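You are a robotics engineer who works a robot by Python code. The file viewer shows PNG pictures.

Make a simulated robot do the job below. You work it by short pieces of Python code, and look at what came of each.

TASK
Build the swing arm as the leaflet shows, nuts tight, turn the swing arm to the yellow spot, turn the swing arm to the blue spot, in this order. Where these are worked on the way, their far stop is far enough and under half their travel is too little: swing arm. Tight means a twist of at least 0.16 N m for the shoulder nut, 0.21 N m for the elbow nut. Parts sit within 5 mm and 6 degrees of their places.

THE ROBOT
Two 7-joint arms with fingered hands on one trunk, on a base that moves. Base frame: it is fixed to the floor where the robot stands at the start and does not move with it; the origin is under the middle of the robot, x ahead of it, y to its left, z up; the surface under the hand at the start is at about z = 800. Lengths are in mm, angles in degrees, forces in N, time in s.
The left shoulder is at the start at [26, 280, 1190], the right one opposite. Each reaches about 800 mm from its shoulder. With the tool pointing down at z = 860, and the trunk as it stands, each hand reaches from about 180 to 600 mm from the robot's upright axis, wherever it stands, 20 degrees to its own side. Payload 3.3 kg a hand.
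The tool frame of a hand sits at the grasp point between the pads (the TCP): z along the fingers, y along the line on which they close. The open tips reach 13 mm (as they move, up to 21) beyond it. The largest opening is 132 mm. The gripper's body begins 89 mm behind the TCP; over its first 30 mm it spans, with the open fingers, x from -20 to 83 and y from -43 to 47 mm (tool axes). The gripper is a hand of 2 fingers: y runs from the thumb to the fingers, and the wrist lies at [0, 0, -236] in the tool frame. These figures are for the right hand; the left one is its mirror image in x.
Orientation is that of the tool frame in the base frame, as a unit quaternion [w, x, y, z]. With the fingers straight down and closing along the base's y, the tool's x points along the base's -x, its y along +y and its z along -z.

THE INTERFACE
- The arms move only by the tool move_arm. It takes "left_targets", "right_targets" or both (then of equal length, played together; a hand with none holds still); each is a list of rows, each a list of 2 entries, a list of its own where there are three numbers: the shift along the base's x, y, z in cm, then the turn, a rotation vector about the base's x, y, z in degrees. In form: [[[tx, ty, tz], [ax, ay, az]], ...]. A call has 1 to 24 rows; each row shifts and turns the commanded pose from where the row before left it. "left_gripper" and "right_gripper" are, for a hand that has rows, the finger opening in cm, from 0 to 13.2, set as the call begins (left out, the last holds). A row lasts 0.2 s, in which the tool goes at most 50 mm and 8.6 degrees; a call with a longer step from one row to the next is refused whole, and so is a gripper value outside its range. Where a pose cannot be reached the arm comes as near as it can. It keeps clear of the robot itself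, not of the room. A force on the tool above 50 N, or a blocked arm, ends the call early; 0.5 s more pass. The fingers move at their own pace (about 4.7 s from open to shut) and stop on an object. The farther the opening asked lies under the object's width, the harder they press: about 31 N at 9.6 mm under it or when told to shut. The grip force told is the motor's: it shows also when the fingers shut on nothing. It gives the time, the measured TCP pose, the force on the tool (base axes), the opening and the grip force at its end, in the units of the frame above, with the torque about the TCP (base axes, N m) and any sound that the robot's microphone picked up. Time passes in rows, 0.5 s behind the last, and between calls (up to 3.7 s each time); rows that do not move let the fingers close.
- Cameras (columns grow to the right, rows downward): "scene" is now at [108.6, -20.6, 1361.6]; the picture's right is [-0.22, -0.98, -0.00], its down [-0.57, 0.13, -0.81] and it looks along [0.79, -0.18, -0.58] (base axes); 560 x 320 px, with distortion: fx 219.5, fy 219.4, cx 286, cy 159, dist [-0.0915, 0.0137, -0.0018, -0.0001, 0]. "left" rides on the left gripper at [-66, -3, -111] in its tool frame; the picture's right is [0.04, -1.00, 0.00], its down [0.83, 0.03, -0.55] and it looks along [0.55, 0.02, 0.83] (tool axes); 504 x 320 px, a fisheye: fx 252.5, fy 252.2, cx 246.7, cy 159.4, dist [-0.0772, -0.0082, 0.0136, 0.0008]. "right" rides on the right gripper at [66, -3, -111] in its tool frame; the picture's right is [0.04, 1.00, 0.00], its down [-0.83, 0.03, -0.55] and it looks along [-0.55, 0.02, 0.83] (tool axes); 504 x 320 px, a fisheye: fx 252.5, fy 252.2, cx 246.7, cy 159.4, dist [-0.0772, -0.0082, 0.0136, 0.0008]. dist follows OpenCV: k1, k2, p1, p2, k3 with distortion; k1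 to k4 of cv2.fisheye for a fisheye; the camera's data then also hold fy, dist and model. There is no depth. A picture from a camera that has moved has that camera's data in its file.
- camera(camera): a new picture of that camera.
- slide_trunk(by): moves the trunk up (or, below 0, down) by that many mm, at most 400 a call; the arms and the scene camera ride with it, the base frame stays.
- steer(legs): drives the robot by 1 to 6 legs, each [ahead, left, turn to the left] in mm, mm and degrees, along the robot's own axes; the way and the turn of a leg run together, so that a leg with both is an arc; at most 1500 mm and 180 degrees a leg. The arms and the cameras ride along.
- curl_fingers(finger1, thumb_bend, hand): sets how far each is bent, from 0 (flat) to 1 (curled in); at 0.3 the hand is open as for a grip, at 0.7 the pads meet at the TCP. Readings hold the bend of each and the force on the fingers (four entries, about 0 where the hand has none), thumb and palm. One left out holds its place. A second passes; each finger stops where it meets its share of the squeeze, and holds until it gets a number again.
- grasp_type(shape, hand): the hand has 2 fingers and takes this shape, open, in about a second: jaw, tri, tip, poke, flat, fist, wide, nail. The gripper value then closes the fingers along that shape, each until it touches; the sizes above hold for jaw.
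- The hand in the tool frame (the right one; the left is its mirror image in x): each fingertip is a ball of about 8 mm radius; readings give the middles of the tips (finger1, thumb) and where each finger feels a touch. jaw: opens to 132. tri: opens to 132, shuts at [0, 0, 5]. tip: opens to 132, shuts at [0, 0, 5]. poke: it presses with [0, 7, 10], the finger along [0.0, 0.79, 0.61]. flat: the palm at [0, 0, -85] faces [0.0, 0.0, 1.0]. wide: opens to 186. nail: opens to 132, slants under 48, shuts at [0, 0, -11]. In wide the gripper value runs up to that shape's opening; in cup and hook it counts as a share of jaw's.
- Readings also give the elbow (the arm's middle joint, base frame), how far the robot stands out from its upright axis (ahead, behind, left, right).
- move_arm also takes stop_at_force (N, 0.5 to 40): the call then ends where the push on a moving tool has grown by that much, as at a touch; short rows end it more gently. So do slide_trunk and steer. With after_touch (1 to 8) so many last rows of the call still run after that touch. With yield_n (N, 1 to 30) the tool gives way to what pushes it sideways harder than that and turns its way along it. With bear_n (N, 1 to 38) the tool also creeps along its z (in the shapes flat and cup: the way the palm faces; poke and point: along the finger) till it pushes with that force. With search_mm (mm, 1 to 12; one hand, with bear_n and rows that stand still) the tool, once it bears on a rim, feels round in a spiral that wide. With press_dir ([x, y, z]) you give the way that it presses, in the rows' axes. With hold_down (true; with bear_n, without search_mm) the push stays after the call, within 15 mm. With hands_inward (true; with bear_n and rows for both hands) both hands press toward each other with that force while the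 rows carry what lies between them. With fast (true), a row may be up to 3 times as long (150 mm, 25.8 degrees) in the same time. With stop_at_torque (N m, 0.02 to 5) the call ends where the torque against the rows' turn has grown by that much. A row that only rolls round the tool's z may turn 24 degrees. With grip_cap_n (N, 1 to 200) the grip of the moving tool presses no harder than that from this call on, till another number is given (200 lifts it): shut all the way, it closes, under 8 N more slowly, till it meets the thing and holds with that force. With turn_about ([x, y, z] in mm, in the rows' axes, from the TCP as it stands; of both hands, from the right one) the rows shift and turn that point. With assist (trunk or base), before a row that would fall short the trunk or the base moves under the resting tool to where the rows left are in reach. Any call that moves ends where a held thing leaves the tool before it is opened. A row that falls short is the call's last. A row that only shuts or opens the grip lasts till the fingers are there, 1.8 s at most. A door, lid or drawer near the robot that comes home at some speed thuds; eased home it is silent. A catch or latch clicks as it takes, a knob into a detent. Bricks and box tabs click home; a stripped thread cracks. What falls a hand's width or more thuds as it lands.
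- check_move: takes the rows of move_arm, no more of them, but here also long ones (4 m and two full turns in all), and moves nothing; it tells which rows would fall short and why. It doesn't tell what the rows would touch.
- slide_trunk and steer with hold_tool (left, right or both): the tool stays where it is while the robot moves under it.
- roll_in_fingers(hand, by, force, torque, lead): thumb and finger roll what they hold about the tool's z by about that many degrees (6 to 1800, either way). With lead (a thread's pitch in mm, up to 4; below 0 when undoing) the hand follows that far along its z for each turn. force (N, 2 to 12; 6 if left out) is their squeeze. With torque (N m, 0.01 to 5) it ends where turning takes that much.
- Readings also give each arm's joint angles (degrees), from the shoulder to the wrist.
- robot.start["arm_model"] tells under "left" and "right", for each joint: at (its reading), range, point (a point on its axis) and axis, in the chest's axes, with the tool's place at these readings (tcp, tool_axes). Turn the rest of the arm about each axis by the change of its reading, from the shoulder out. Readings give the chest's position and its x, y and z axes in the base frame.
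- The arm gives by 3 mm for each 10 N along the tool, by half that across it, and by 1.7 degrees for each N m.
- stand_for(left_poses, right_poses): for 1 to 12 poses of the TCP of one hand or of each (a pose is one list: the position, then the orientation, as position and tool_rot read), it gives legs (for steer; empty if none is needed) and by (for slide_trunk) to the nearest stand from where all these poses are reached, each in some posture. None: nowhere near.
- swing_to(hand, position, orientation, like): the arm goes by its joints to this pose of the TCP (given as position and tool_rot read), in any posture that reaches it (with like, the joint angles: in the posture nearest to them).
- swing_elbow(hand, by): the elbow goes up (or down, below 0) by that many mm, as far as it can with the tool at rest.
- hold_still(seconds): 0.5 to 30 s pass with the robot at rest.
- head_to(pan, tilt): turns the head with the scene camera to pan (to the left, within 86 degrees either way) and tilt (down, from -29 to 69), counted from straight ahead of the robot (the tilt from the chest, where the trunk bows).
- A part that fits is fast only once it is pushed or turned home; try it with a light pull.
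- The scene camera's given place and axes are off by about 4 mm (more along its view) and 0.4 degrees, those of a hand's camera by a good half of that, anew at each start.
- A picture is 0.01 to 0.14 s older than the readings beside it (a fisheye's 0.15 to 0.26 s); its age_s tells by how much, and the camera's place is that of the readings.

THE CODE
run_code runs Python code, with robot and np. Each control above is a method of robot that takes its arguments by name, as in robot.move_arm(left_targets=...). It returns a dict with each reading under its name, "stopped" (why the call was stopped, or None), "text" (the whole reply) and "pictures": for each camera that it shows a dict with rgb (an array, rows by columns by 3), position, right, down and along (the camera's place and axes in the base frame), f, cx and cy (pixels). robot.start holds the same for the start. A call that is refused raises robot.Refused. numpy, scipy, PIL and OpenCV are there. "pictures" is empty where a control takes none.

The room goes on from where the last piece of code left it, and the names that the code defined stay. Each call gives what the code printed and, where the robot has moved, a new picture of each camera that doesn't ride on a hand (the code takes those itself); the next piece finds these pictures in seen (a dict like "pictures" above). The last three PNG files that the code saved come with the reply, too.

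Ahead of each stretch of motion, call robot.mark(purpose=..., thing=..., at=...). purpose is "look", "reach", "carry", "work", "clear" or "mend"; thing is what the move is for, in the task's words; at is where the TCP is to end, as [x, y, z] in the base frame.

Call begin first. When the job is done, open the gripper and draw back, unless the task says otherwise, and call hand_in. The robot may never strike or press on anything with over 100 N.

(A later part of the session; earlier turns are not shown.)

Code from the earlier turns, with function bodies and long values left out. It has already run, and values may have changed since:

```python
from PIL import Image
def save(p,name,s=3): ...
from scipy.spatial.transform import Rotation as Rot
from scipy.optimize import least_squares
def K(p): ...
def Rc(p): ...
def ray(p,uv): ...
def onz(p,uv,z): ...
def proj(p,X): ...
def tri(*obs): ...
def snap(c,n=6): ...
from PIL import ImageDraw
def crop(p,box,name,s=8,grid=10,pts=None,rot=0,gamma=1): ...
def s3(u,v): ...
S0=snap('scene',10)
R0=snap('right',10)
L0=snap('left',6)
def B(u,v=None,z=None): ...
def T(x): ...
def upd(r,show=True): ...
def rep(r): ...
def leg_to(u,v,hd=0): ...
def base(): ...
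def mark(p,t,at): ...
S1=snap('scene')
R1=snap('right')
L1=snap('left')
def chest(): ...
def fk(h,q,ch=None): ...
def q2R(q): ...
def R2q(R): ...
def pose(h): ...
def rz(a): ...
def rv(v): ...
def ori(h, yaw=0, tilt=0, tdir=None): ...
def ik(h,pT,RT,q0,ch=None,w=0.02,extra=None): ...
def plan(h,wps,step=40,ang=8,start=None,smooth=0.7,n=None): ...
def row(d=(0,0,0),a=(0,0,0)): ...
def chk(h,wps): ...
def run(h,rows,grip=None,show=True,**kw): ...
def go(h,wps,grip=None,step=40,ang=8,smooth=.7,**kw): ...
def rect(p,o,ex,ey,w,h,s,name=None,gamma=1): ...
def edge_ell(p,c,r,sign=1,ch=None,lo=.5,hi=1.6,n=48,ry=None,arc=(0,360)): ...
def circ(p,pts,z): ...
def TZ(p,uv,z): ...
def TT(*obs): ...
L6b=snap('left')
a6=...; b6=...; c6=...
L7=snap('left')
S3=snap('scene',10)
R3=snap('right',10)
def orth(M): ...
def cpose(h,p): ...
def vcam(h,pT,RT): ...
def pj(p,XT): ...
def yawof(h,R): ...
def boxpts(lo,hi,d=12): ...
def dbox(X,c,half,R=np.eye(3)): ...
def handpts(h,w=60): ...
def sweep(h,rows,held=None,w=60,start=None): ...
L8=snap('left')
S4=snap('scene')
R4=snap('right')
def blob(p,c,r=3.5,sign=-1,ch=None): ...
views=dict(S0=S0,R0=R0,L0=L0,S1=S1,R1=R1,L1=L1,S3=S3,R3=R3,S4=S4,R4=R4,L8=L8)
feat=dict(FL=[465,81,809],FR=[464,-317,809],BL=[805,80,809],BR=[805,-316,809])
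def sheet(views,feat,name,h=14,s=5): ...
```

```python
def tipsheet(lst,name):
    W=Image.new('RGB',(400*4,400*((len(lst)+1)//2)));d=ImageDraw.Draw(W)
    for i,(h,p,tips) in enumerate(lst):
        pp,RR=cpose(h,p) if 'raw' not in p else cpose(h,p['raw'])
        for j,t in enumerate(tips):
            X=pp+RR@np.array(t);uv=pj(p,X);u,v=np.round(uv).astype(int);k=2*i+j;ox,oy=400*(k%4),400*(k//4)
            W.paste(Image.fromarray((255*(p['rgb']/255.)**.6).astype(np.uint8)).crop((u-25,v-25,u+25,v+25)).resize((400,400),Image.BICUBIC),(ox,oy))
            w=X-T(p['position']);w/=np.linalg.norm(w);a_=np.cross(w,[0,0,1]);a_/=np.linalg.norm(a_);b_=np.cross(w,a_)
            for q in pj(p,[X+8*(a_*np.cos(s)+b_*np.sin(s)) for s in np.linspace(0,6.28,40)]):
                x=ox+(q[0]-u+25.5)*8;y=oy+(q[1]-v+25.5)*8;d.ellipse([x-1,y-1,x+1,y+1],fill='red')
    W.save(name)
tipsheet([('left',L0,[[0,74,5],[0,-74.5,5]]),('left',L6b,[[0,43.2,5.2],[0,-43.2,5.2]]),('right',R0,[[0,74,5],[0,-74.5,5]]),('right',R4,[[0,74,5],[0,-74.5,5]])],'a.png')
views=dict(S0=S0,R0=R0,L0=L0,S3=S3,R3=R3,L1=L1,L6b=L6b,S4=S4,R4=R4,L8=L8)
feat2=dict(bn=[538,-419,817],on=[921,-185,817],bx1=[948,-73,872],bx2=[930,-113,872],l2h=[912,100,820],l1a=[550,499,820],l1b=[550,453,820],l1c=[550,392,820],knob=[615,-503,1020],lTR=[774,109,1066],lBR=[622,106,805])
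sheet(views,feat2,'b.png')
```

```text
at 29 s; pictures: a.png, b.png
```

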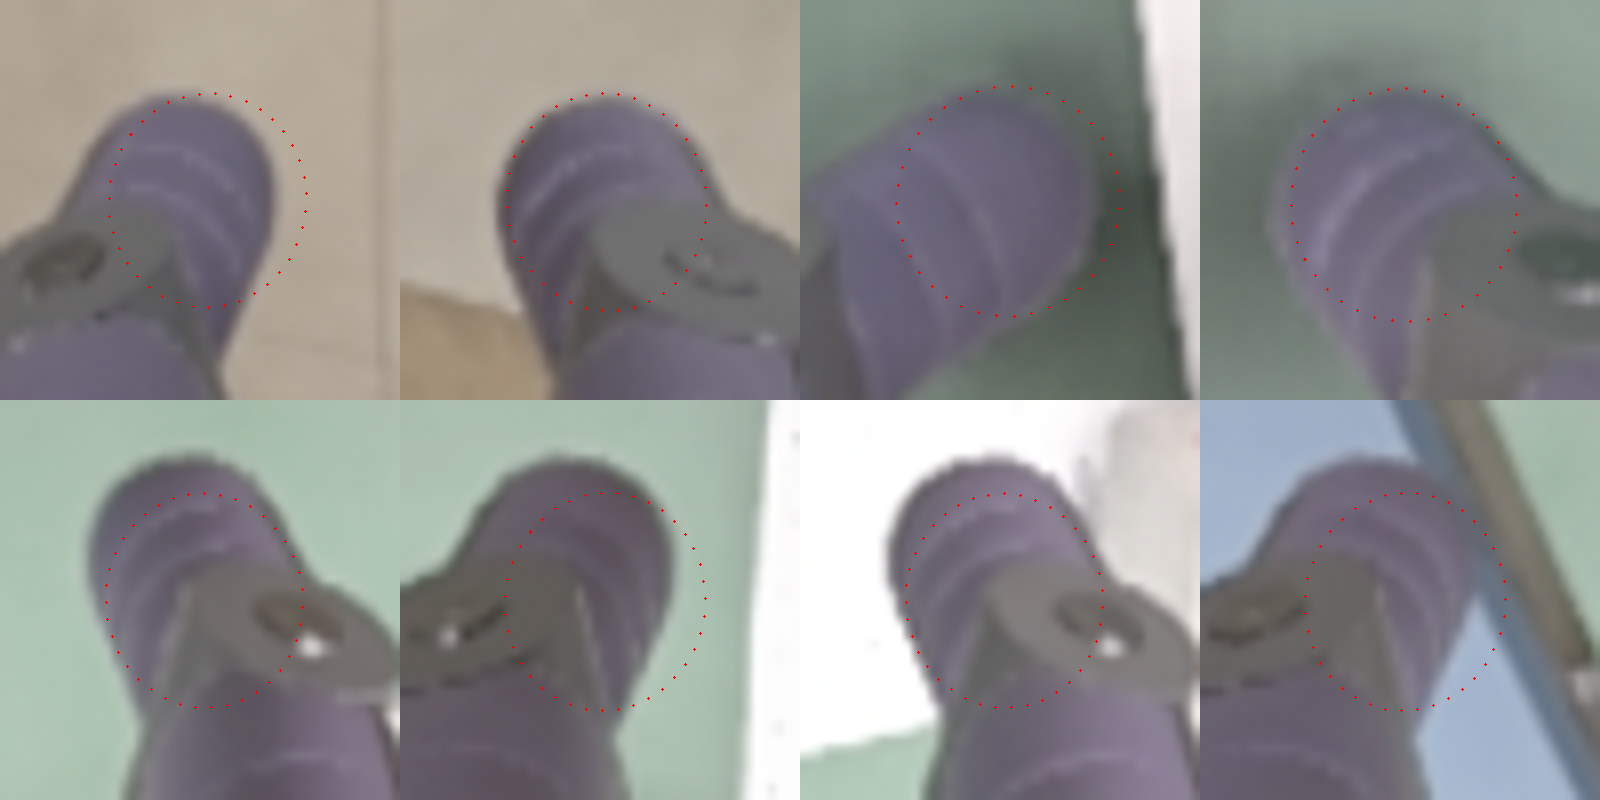

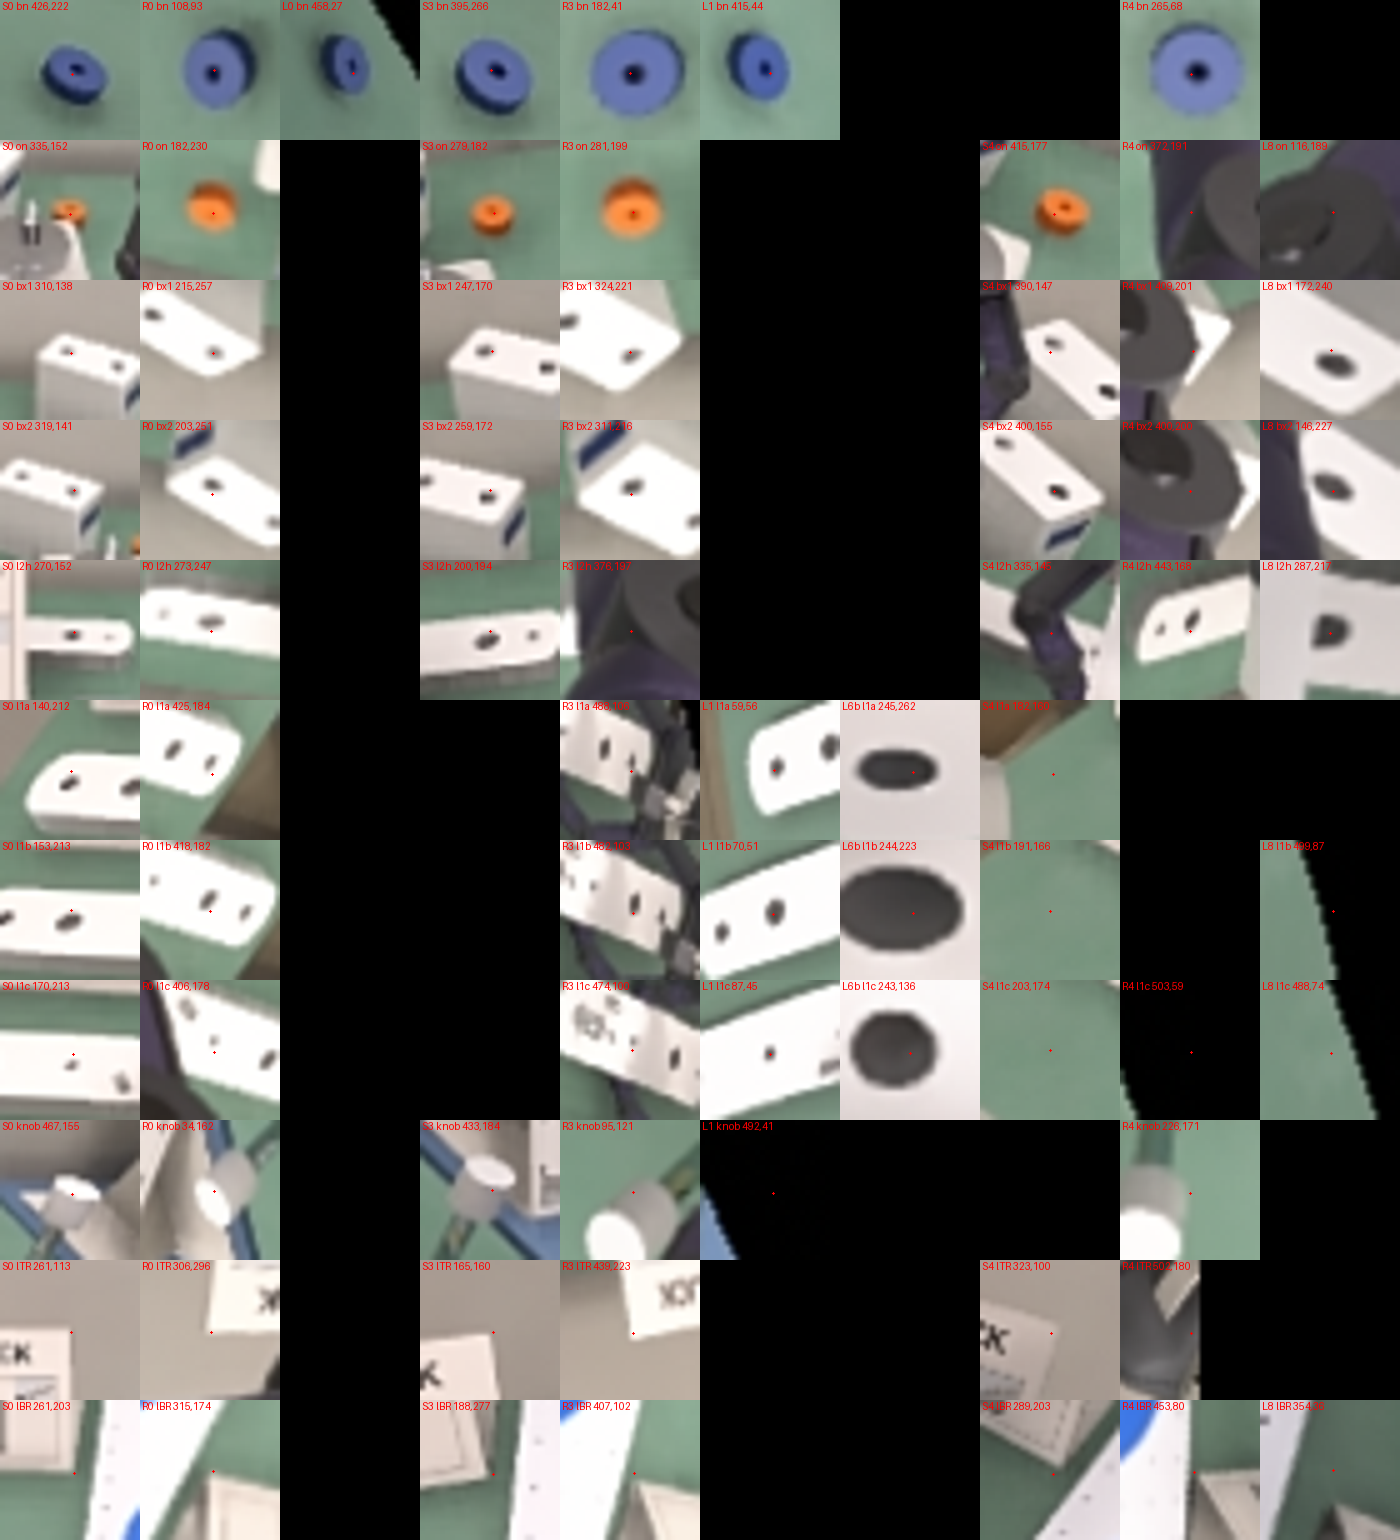

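```python
VW={'S0':('scene',0,S0),'R0':('right',0,R0),'L0':('left',0,L0),'S3':('scene',1,S3),'R3':('right',1,R3),'L1':('left',1,L1),'L6b':('left',1,L6b),'S4':('scene',2,S4),'R4':('right',2,R4),'L8':('left',2,L8)}
F0=dict(feat);F0.update(feat2);F0['pin']=[724,-75,898];F0['stud']=[764,-119,898];F0['tip']=[764,-119,932]
OB=[]
def addb(f,vs,off={}):
    for v in vs.split():
        p=VW[v][2];uv=pj(p,F0[f])+np.array(off.get(v,(0,0))); OB.append((v,f,blob(p,uv,5 if v=='L8' and f[0]=='b' else 3)))
addb('FL','S0 R0 L1 R3 S4 R4',{'L1':(-2,-2),'S4':(1.5,0)});addb('FR','S0 R0 L0 L1 S3 R3 R4',{'S0':(1,-1),'S3':(1.5,.5),'R4':(1.5,0),'L1':(-1,-1),'L0':(0,-1)})
addb('BL','S0 R0 S3 S4 R4 L8',{'S0':(0,-1),'R0':(-1.5,1.3),'S4':(2,-2),'L8':(-3,7),'S3':(0,-1),'R4':(0,1)});addb('BR','S0 R0 S3 R3 S4 R4 L8',{'S0':(0,-2),'R0':(-1,1.5),'S3':(0,-1.5),'R3':(0,2.5),'S4':(4,-3),'R4':(1,1.5),'L8':(-1,4.5)})
OB=[o for o in OB if (o[0],o[1]) not in(('S0','BL'),('S0','BR'),('R4','BL'))]
addb('bn','S0 R0 L0 S3 R3 L1 R4');addb('bx1','S0 R0 S3 R3 S4 L8',{'S4':(0,-2),'L8':(1,3),'S3':(-1.5,0)});addb('bx2','S0 R0 S3 R3 S4 L8',{'R0':(0,-2),'R3':(0,-1.5),'L8':(.5,-1.5)})
addb('l2h','S0 R0 S3 R4',{'R0':(0,-2),'S3':(-.5,2),'R4':(0,-2)})
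for f in('l1a','l1b','l1c'): addb(f,'S0 R0 L1',{'S0':(-.5,2.2),'R0':(0,-2.2)})
OB+=[('L6b','l1a',a6[0]),('L6b','l1b',b6[0]),('L6b','l1c',c6[0])]
OB+=[(v,f,np.array(uv)) for v,f,uv in[('S3','tip',(265.2,192.3)),('R3','tip',(331.5,176.3)),('L8','tip',(110.3,157.5)),('S4','tip',(397.6,175.8)),('S3','stud',(266,201)),('R3','stud',(327.5,167.5)),('L8','stud',(123.7,139.7)),('S4','stud',(392.7,184.6)),('S3','pin',(251.9,214.5)),('R3','pin',(351.6,152.3)),('L8','pin',(166.3,107.3)),('S4','pin',(371.7,187.8)),('S3','on',(278.9,181.9)),('S4','on',(417.3,175.9)),('R3','on',(281.2,199.3))]]
FN=sorted({o[1] for o in OB});VN=list(VW);CN=['scene','left','right']
def corr(p,m,odo=None):
    q=dict(p);R=orth(Rc(p));pos=p['position']+R@m[:3];R=R@rv(m[3:6])
    if odo is not None:
        c=B(220,-100,0);pos=c+rz(odo[2])@(pos-c)+B(odo[0],odo[1],0);R=rz(odo[2])@R
    q.update(position=pos,right=R[:,0],down=R[:,1],along=R[:,2],raw=p.get('raw',p));return q
TIPO=[('left',[0,74,5],(-3.6,.2)),('left',[0,-74.5,5],(-1.6,.2)),('left',[0,43.2,5.2],(-2.6,0)),('left',[0,-43.2,5.2],(-2.9,0)),('right',[0,74,5],(-2.4,-4.7)),('right',[0,-74.5,5],(-3.7,-4.5))]
def res(x):
    M=x[:18].reshape(3,6);O=np.vstack([x[18:24].reshape(2,3),np.zeros(3)]);N=x[24:24+6*len(VN)].reshape(-1,6);X=dict(zip(FN,x[24+6*len(VN):].reshape(-1,3)))
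    C={v:corr(VW[v][2],M[CN.index(VW[v][0])]+N[i],O[VW[v][1]]) for i,v in enumerate(VN)}
    e=[(pj(C[v],X[f])-uv)/.35 for v,f,uv in OB]
    for h,t,o in TIPO:
        c=vcam(h,[0,0,0],np.eye(3)); e.append((pj(corr(c,M[CN.index(h)]),t)-pj(c,t)-o)/.6)
    e+=[M[0]/[3,3,4,.3,.3,.3],M[1]/[1.7,1.7,2.2,.2,.2,.2],M[2]/[1.7,1.7,2.2,.2,.2,.2],(O/[4,4,.4]).ravel(),(N/[.6,.6,.6,.1,.1,.1]).ravel()]
    zs=np.array([X[k][2] for k in('FL','FR','BL','BR')]);e.append((zs-zs.mean())/.2)
    zs=np.array([X[k][2] for k in('l1a','l1b','l1c')]);e.append((zs-zs.mean())/.1)
    e.append(np.array([zs.mean()-820,(X['pin'][2]-X['stud'][2])*10,(X['bx1'][2]-X['bx2'][2])*10,*(X['tip']-X['stud'])[:2]*10,(np.linalg.norm(X['pin']-X['stud'])-np.linalg.norm(X['l1b']-X['l1c']))*5])/2)
    return np.concatenate(e)
x0=np.concatenate([np.zeros(24+6*len(VN)),np.array([F0[f] for f in FN],float).ravel()])
sol=least_squares(res,x0,loss='soft_l1',max_nfev=25)
x=sol.x;print(sol.cost,len(sol.fun));print(x[:18].reshape(3,6));print(x[18:24]);print(x[24:24+6*len(VN)].reshape(-1,6))
FX=dict(zip(FN,x[24+6*len(VN):].reshape(-1,3)));print(FX)
print([(o[0],o[1],(e*.35).round(1).tolist()) for o,e in zip(OB,sol.fun[:2*len(OB)].reshape(-1,2)) if abs(e).max()>1.7])
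```

```text
55.634906005801305 258
[[-2.9  -0.74  9.2   0.05  0.16  0.41]
 [ 1.76 -0.17  0.71 -0.02  0.03 -0.09]
 [ 2.29  2.48  1.04 -0.09 -0.04  0.13]]
[ 0.55  1.03 -0.05  0.45 -1.22  0.08]
[[-0.02  0.03 -0.11 -0.01  0.02 -0.03]
 [ 0.08  0.16  0.   -0.05 -0.    0.  ]
 [ 0.11  0.06 -0.07  0.    0.04  0.03]
 [-0.06 -0.    0.16 -0.    0.01  0.1 ]
 [ 0.14 -0.12  0.22  0.04  0.    0.01]
 [-0.02  0.09 -0.25  0.01 -0.02 -0.04]
 [ 0.2  -0.32  0.03  0.02  0.02 -0.01]
 [-0.   -0.06  0.04  0.02 -0.01 -0.02]
 [-0.21  0.11 -0.12 -0.01 -0.03  0.05]
 [ 0.18 -0.11  0.12 -0.02 -0.   -0.02]]
{'BL': array([814.88,  79.68, 813.29]), 'BR': array([ 812.72, -314.33,  813.26]), 'FL': array([469.47,  81.48, 813.28]), 'FR': array([ 467.89, -313.23,  813.27]), 'bn': array([ 541.64, -415.2 ,  818.5 ]), 'bx1': array([956.36, -69.19, 870.36]), 'bx2': array([ 929.57, -111.13,  870.35]), 'l1a': array([549.71, 495.31, 820.44]), 'l1b': array([549.46, 449.88, 820.45]), 'l1c': array([549.24, 390.14, 820.45]), 'l2h': array([909.97,  99.75, 820.32]), 'on': array([ 925.48, -183.17,  818.21]), 'pin': array([724.93, -73.83, 899.05]), 'stud': array([ 765.67, -117.57,  899.05]), 'tip': array([ 765.69, -117.57,  931.49])}
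[('R0', 'BL', [0.2, -2.2]), ('S4', 'BL', [-1.4, 3.5]), ('S3', 'BR', [0.9, 4.1]), ('R3', 'tip', [0.2, 1.6]), ('R3', 'stud', [-0.0, 0.7])]
at 29 s; pictures: none, as the robot has not moved
```

```python
OB=[o for o in OB if (o[0],o[1]) not in(('R0','BL'),('S4','BL'),('S3','BR'),('R3','tip'))]
sol=least_squares(lambda x:np.concatenate([res(x),x[18:24]/[.5,.5,.05,.5,.5,.05]]),x,loss='soft_l1',max_nfev=15);x=sol.x
MERR=dict(zip(CN,x[:18].reshape(3,6)));print(sol.cost,MERR);FX=dict(zip(FN,x[24+6*len(VN):].reshape(-1,3)));print(FX)
def cc(c,p): return corr(p.get('raw',p),MERR[c])
def snap(c,n=6):
    ps=[robot.camera(camera=c)['pictures'][c] for _ in range(n)]
    p=dict(ps[-1]); p['rgb']=np.clip(np.mean([q['rgb'].astype(float) for q in ps],0)+.5,0,255).astype(np.uint8); p=cc(c,p); p['cam']=c; return p
def tp(p): return cpose(p['cam'],p['raw'])
for nm in 'S0 R0 L0 S3 R3 L1 L6b L7 S4 R4 L8'.split():
    c_={'S':'scene','R':'right','L':'left'}[nm[0]]; globals()[nm]=cc(c_,globals()[nm]); globals()[nm]['cam']=c_
def intool(p,uv,zt):
    pp,RR=tp(p);o=RR.T@(T(p['position'])-pp);d=RR.T@T(ray(p,uv));return o+d*(zt-o[2])/d[2]
def circt(p,pts,zt):
    X=np.array([intool(p,q,zt) for q in pts])[:,:2]
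    return least_squares(lambda a:np.hypot(*(X-a[:2]).T)-a[2],[*X.mean(0),5],loss='soft_l1',f_scale=.2).x
for L in(L7,L8):
    ks=[edge_ell(L,(243,261),8,ry=4.2),edge_ell(L,(242,222),13,ry=8.5),edge_ell(L,(240,136.5),8.5,ry=7.7)]
    H=[circt(L,k[1],-4.6) for k in ks];print(H,[k[0] for k in ks])
hs=np.array([*H[1][:2],0]);hp=np.array([*H[2][:2],0])
s=TZ(L8,(123.7,139.7),899);q=TZ(L8,(166.3,107.3),899);print(s,q)
dl=ori('left',0)@(hs-hp);yw=-46.9-np.degrees(np.arctan2(dl[1],dl[0]));Rp=ori('left',yw);STUD=(s+FX['stud'])/2
pp=STUD-Rp@hs;print(yw,pp)
mark('carry','upper arm',[pp[0],pp[1],914])
r=run('left',plan('left',[([pp[0]-3,pp[1]+8,970],ori('left',yw+6)),([pp[0],pp[1],955],Rp)],25,7,start=tp(L8))+[row()])
```

```text
20.45880340054162 {'scene': array([-2.78, -0.54,  9.23,  0.11,  0.14,  0.43]), 'left': array([ 1.73, -0.05,  0.56,  0.03,  0.04, -0.13]), 'right': array([ 2.26,  2.33,  1.17, -0.14, -0.04,  0.14])}
{'BL': array([814.48,  80.43, 812.83]), 'BR': array([ 813.08, -314.63,  812.81]), 'FL': array([469.77,  81.78, 812.82]), 'FR': array([ 467.99, -313.25,  812.83]), 'bn': array([ 541.73, -415.2 ,  818.28]), 'bx1': array([957.51, -69.03, 869.79]), 'bx2': array([ 930.64, -111.06,  869.78]), 'l1a': array([550.01, 496.07, 820.33]), 'l1b': array([549.75, 450.57, 820.33]), 'l1c': array([549.51, 390.77, 820.33]), 'l2h': array([910.89, 100.14, 820.04]), 'on': array([ 926.32, -183.24,  817.77]), 'pin': array([724.99, -73.72, 899.08]), 'stud': array([ 765.85, -117.41,  899.08]), 'tip': array([ 765.86, -117.38,  931.83])}
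[array([97.46,  4.3 ,  6.15]), array([51.97,  2.72,  8.09]), array([-8.61,  0.58,  4.12])] [array([243.3 , 261.53]), array([242.27, 222.76]), array([240.47, 136.76])]
[array([96.12,  4.24,  6.  ]), array([51.51,  2.67,  8.05]), array([-8.53,  0.58,  4.14])] [array([243.27, 260.63]), array([242.3 , 222.32]), array([240.47, 136.91])]
[ 766.24 -118.08  899.  ] [725.   -74.14 899.  ]
-44.906521308119565 [731.45 -79.48 899.04]
t 31.7 stopped: None
   left_touch : [[-0.3, 26.2, 5.6], [1.0, -24.4, 3.4]]
   left joints allow a turn about the tool's z of : [220.0, -140.0]
   left T [730.1 -82.5 955.3] F [-0.7  0.  -2.7] M [-0.05  0.03  0.  ] w 45.4 g 24.0 j [ 121    8 -130   78  -61   35   39]
   right T [ 489.9 -444.4 1181.3] F [ 0.1  0.3 -0.1] M [-0.   -0.03  0.  ] w 131.9 g 0.0 j [ 158   20 -124   96  -84   60   60]
at 32 s; pictures: scene
```

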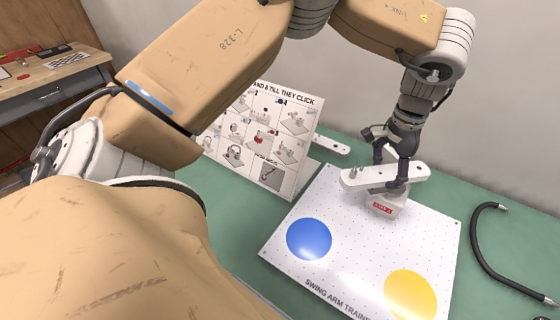

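```python
L9=snap('left');S5=snap('scene');R5=snap('right')
p9,R9=tp(L9);print(p9,yawof('left',R9),R9[:,2].round(3).tolist(),'hole',p9+R9@hs,p9+R9@hp,STUD)
crop(L9,(0,0,504,320),'a.png',3,20)
crop(S5,(330,110,450,230),'b.png',8,5)
crop(R5,(370,90,500,220),'c.png',8,5)
```

```text
[729.68 -81.34 954.91] -45.329765641517824 [-0.002, 0.003, -1.0] hole [ 764.   -119.85  954.76] [723.27 -75.68 954.93] [ 766.05 -117.74  899.04]
at 32 s; pictures: a.png, b.png, c.png
```

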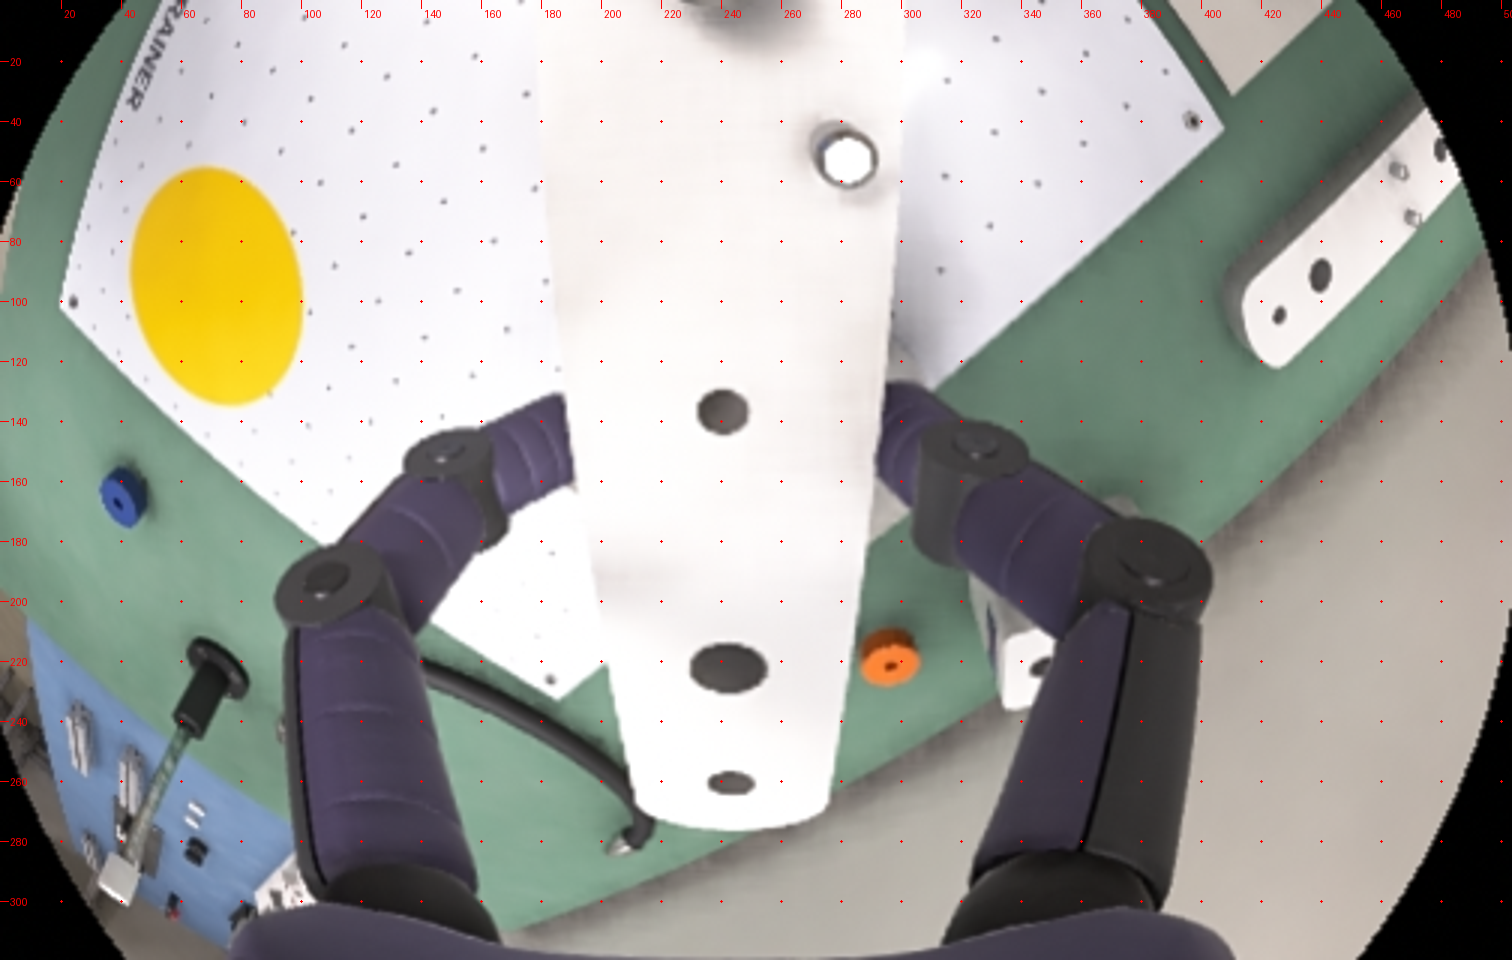

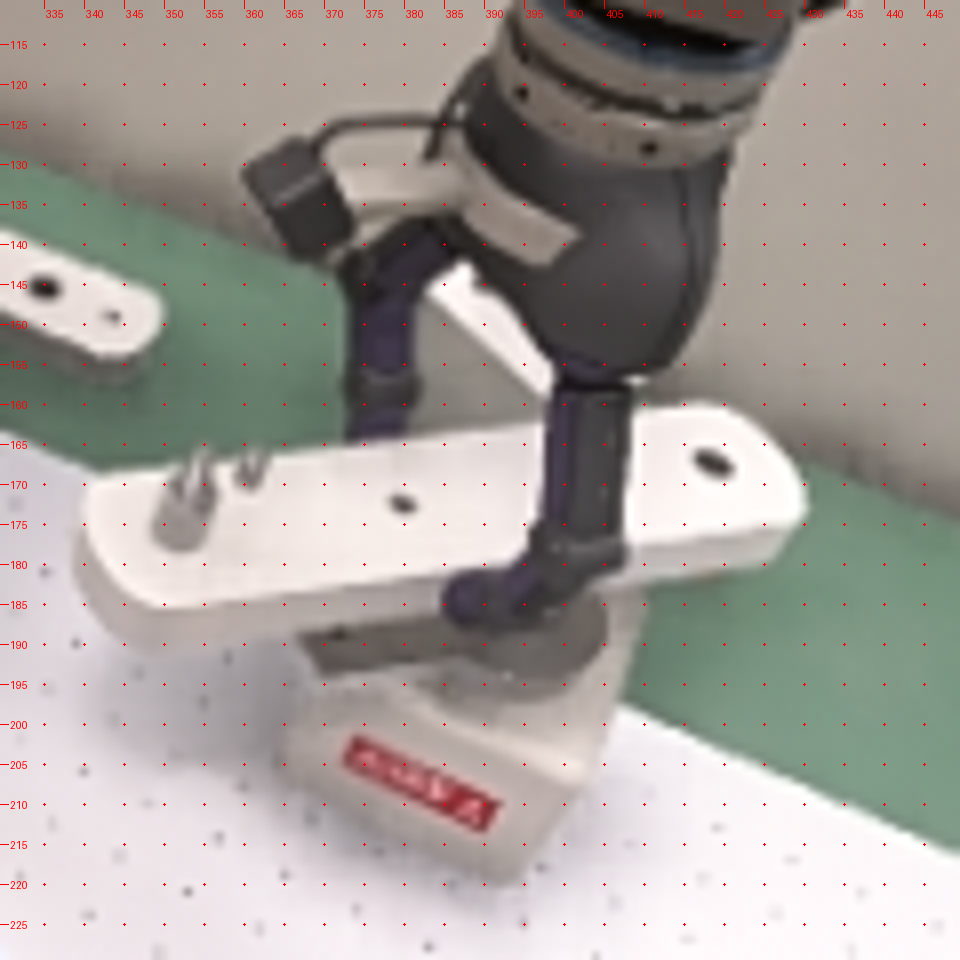

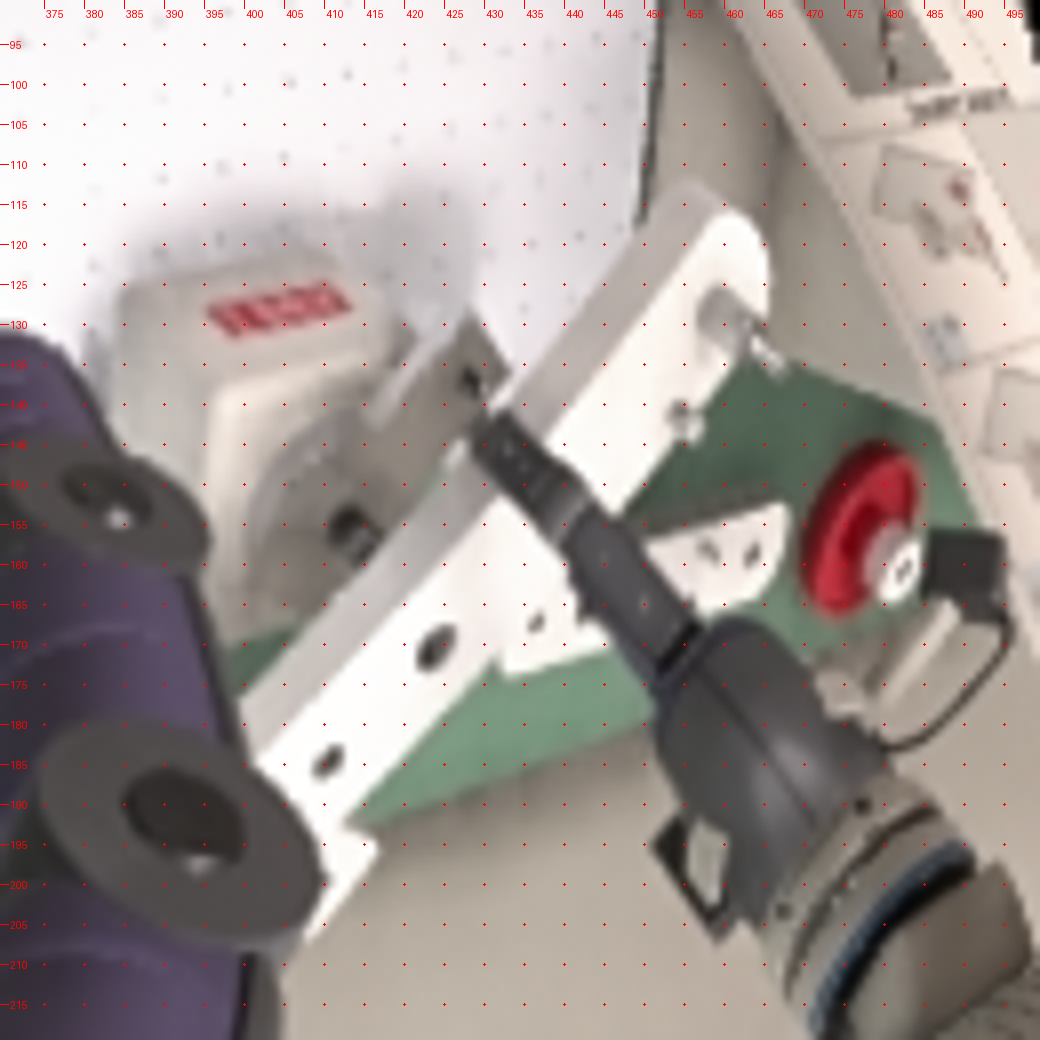

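```python
def loc(p,obs,sp=.8,sa=.12):
    s=least_squares(lambda n:np.concatenate([((pj(corr(p,n),FX[f] if isinstance(f,str) else f)-uv)/.5) for f,uv in obs]+[n/[sp,sp,sp,sa,sa,sa]]),np.zeros(6))
    q=corr(p,s.x);q['raw']=corr(p['raw'],s.x);print('loc',s.x,(s.fun[:-6]*.5).round(1));return q
L9c=loc(L9,[('FR',blob(L9,(24,100),3)),('BR',blob(L9,(183,226),3)),('BL',np.array([396.6,39.3])),('l2h',blob(L9,(439.5,91),7))])
p9c,R9c=tp(L9c);print(p9c,p9c+R9c@hs)
p0=(p9c+p9)/2
r=run('left',plan('left',[([pp[0],pp[1],948],Rp)],start=(p0,R9))+[row((0,0,-4))]*3+[row((0,0,-2))]*13,stop_at_force=5)
```

```text
loc [ 0.04  0.99  0.65 -0.09  0.01 -0.25] [-0.3  0.7  0.6 -0.1 -0.1  0.  -0.3 -0. ]
[730.63 -82.33 955.02] [ 765.09 -120.71  954.96]
t 34.5 stopped: stopped in row 11 (left hand): the force on the tool changed by as much as was asked; the commanded pose now lies on the row's line, as far along as the tool got
   left_touch : [[0.0, 26.5, 3.4], [-0.9, -23.9, 4.4]]
   left joints allow a turn about the tool's z of : [220.0, -140.0]
   stopped in row 11 (left hand) : the force on the tool changed by as much as was asked; the commanded pose now lies on the row's line, as far along as the tool got
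   left T [732.8 -78.3 927.2] F [-1.7  2.1  0. ] M [-0.06 -0.04 -0.01] w 45.3 g 24.2 j [ 116    9 -127   77  -62   30   38]
   right T [ 489.9 -444.1 1181.2] F [-0.2  0.6 -0.2] M [-0.02 -0.01  0.01] w 131.9 g 0.0 j [ 158   20 -124   96  -84   60   60]
at 34 s; pictures: scene
```

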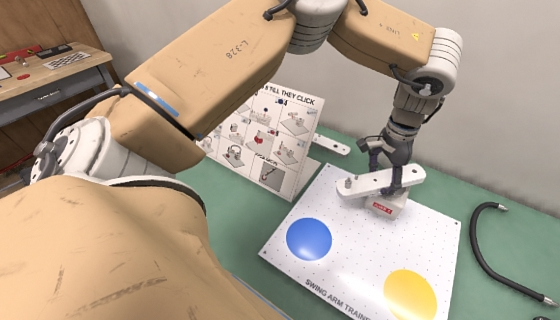

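```python
L10=snap('left');S6=snap('scene');R6=snap('right')
print(tp(L10)[0],yawof('left',tp(L10)[1]))
crop(L10,(0,0,504,320),'a.png',3,20)
crop(S6,(330,110,450,230),'b.png',8,5)
crop(R6,(370,90,500,220),'c.png',8,5)
```

```text
[731.31 -77.75 927.35] -44.806466217769426
at 34 s; pictures: a.png, b.png, c.png
```

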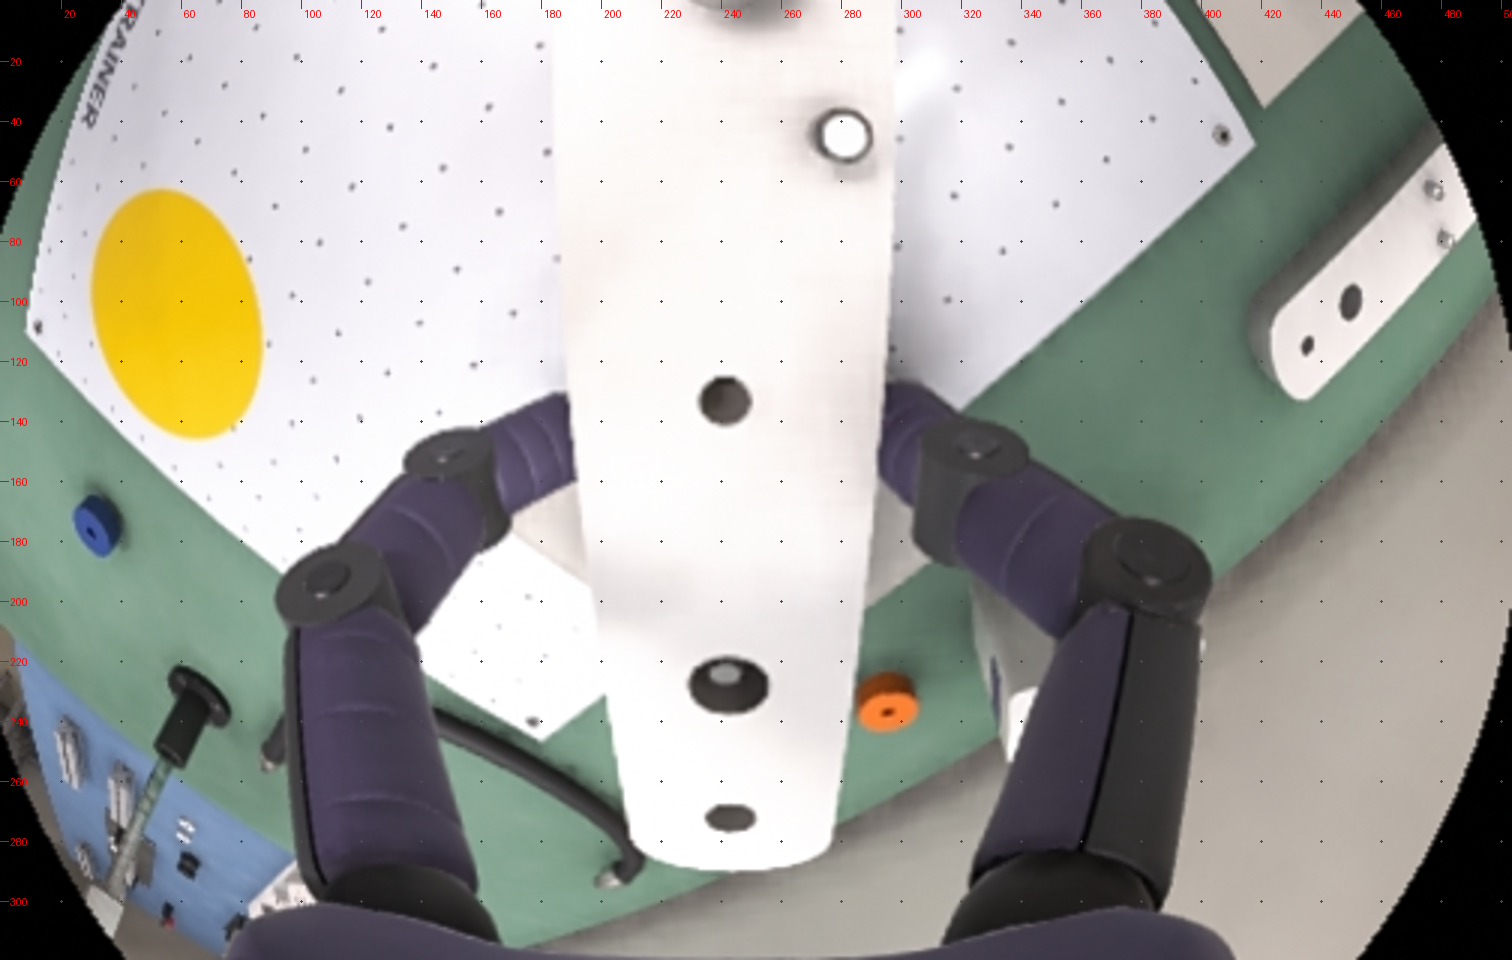

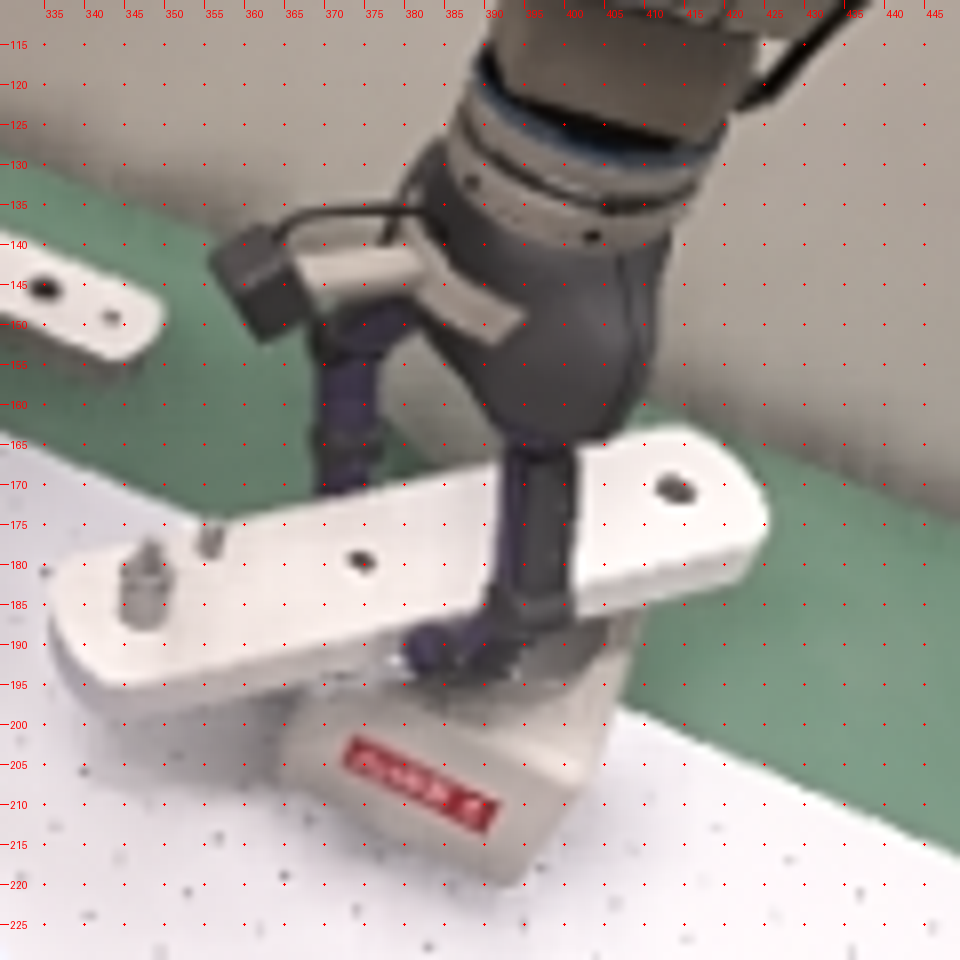

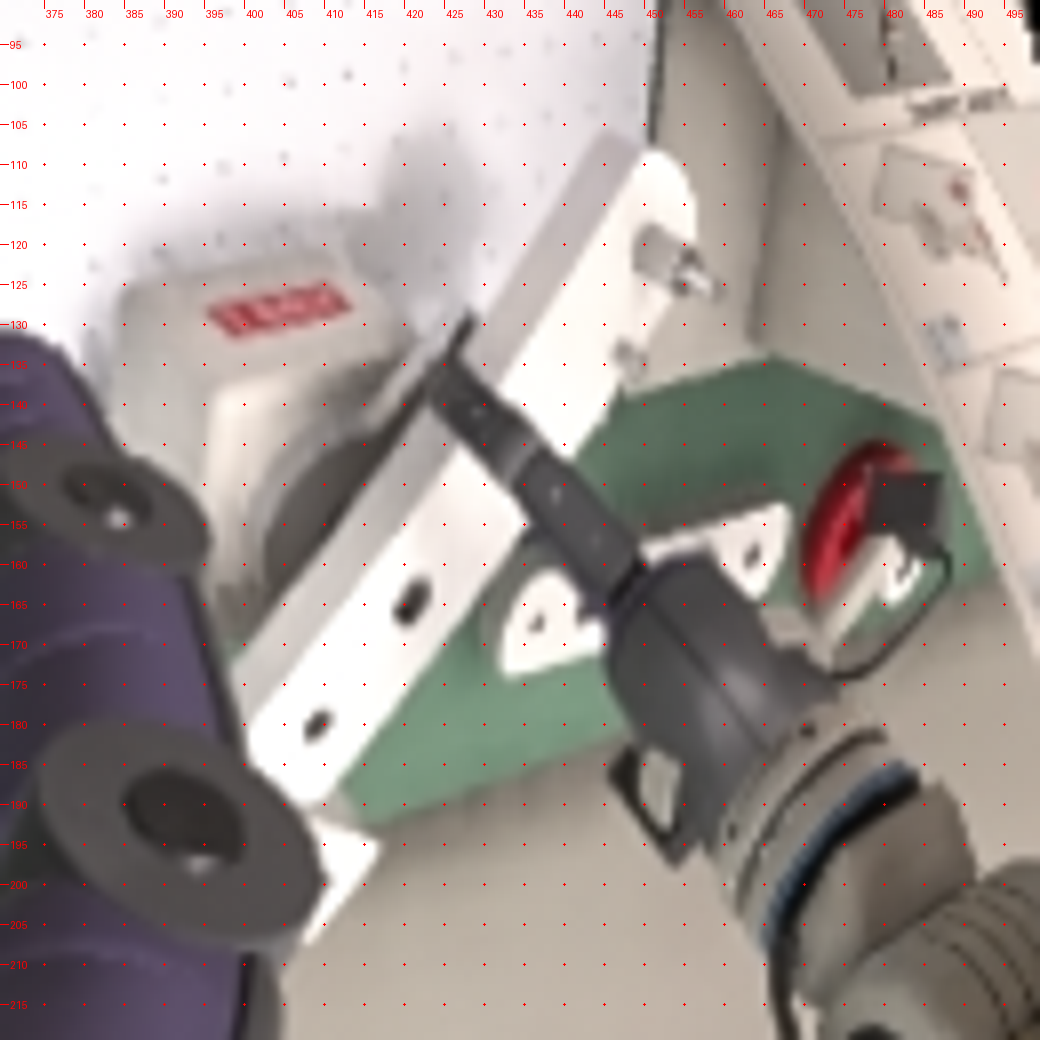

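```python
def fitplate(p,holes,p0,R0_,extra=None):
    # holes: list of (centre xy in part, r, edge px)
    o=T(p['position']);rays=[np.array([T(ray(p,q)) for q in k[2]]) for k in holes]
    def f(x):
        R=rv(x[3:])@R0_;c=p0+x[:3];e=[]
        for k,D in zip(holes,rays):
            oo=R.T@(o-c);dd=D@R;X=oo+dd*(-oo[2]/dd[:,2:3]);e.append(np.hypot(*(X[:,:2]-k[0]).T)-k[1])
        e=np.concatenate(e)/.1
        return np.concatenate([e,extra(c,R)]) if extra else e
    s=least_squares(f,np.zeros(6),loss='soft_l1');return p0+s.x[:3],rv(s.x[3:])@R0_,np.sqrt(np.mean(s.fun**2))*.1
k10=[edge_ell(L10,(242.5,271.5),8,ry=4.7),edge_ell(L10,(242.5,227.7),13.3,ry=9.5,lo=.8,hi=1.4),edge_ell(L10,(241,133),8.5,ry=8)]
p10,R10=tp(L10)
c,R,e=fitplate(L10,[((45.3,0),6.12,k10[0][1]),((0,0),8.06,k10[1][1]),((-60.3,0),4.1,k10[2][1])],np.array([766,-118,937.]),rz(-47))
print(c,Rot.from_matrix(R).as_euler('ZYX',degrees=True),e,'bottom',c+R@[0,0,-19],'pinhole bottom',c+R@[-60.3,0,-19])
tipuv=edge_ell(L10,(241,223.7),5,sign=-1,ry=3.3)[0];print(tipuv,[TZ(L10,tipuv,z) for z in(931,932,933)])
crop(L10,(220,205,265,250),'a.png',16,5,pts=np.vstack([k10[1][1],tipuv]))
```

```text
[ 764.65 -114.25  938.63] [-47.05  -6.24  -0.75] 0.14571371616826326 bottom [ 765.88 -115.93  919.75] pinhole bottom [725.03 -72.06 913.19]
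[241.26 224.14] [array([ 767.08, -118.16,  931.  ]), array([ 766.34, -117.32,  932.  ]), array([ 765.6 , -116.48,  933.  ])]
at 34 s; pictures: a.png
```

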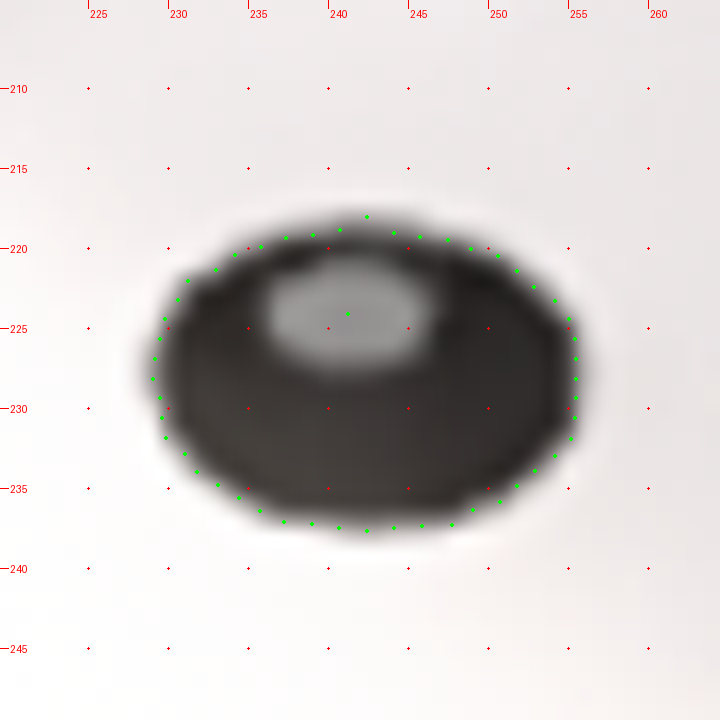

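```python
hb=c+R@[0,0,-19]; dR=rz(-47)@R.T
tgt=np.array([766.3,-117.4,920.5])
pn=tgt+dR@(p10-hb);Rn=dR@R10;print(pn)
r=run('left',plan('left',[(pn,Rn)],ang=3,start=(p10,R10))+[row((0,0,-1.5))]*5,stop_at_force=4)
```

```text
[732.35 -80.19 933.66]
t 36.0 stopped: stopped in row 5 (left hand): the force on the tool changed by as much as was asked; the commanded pose now lies on the row's line, as far along as the tool got
   left_touch : [[0.4, 26.3, 4.0], [0.6, -23.7, 3.5]]
   left joints allow a turn about the tool's z of : [210.0, -150.0]
   stopped in row 5 (left hand) : the force on the tool changed by as much as was asked; the commanded pose now lies on the row's line, as far along as the tool got
   left T [732.6 -80.  932.6] F [-2.1  2.8  0.7] M [-0.03 -0.01  0.05] w 45.3 g 23.2 j [ 115    1 -133   65  -67   41   33]
   right T [ 489.8 -444.1 1181.2] F [ 0.1 -0.4  0.4] M [0. 0. 0.] w 131.9 g 0.1 j [ 158   20 -124   96  -84   60   60]
at 36 s; pictures: scene
```

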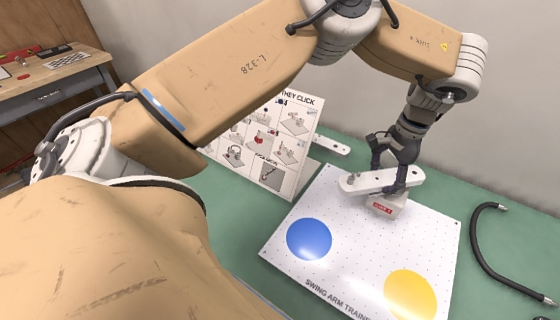

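```python
def link1pose(c0,R0_):
    L=snap('left');ks=[]
    for xh,rr in((45.3,6.12),(0,8.06),(-60.3,4.1)):
        C=c0+R0_@[xh,0,0];uv=pj(L,C);rx=abs(pj(L,C+R0_@[0,rr,0])-uv).max();ry=abs(pj(L,C+R0_@[rr,0,0])-uv).max()
        ks.append(((xh,0),rr,edge_ell(L,uv,rx,ry=ry,lo=.7,hi=1.45)[1]))
    c,R,e=fitplate(L,ks,c0,R0_);print(c,Rot.from_matrix(R).as_euler('ZYX',degrees=True),e);crop(L,(0,0,504,320),'a.png',3,20,pts=np.vstack([k[2] for k in ks]));return L,c,R
L11,c,R=link1pose(np.array([766.3,-117.4,932]),rz(-47));print(tp(L11)[0])
```

```text
[ 768.48 -118.56  930.64] [-46.25   1.02  -1.99] 1.5741574283507511
[732.66 -80.44 932.3 ]
at 36 s; pictures: a.png
```

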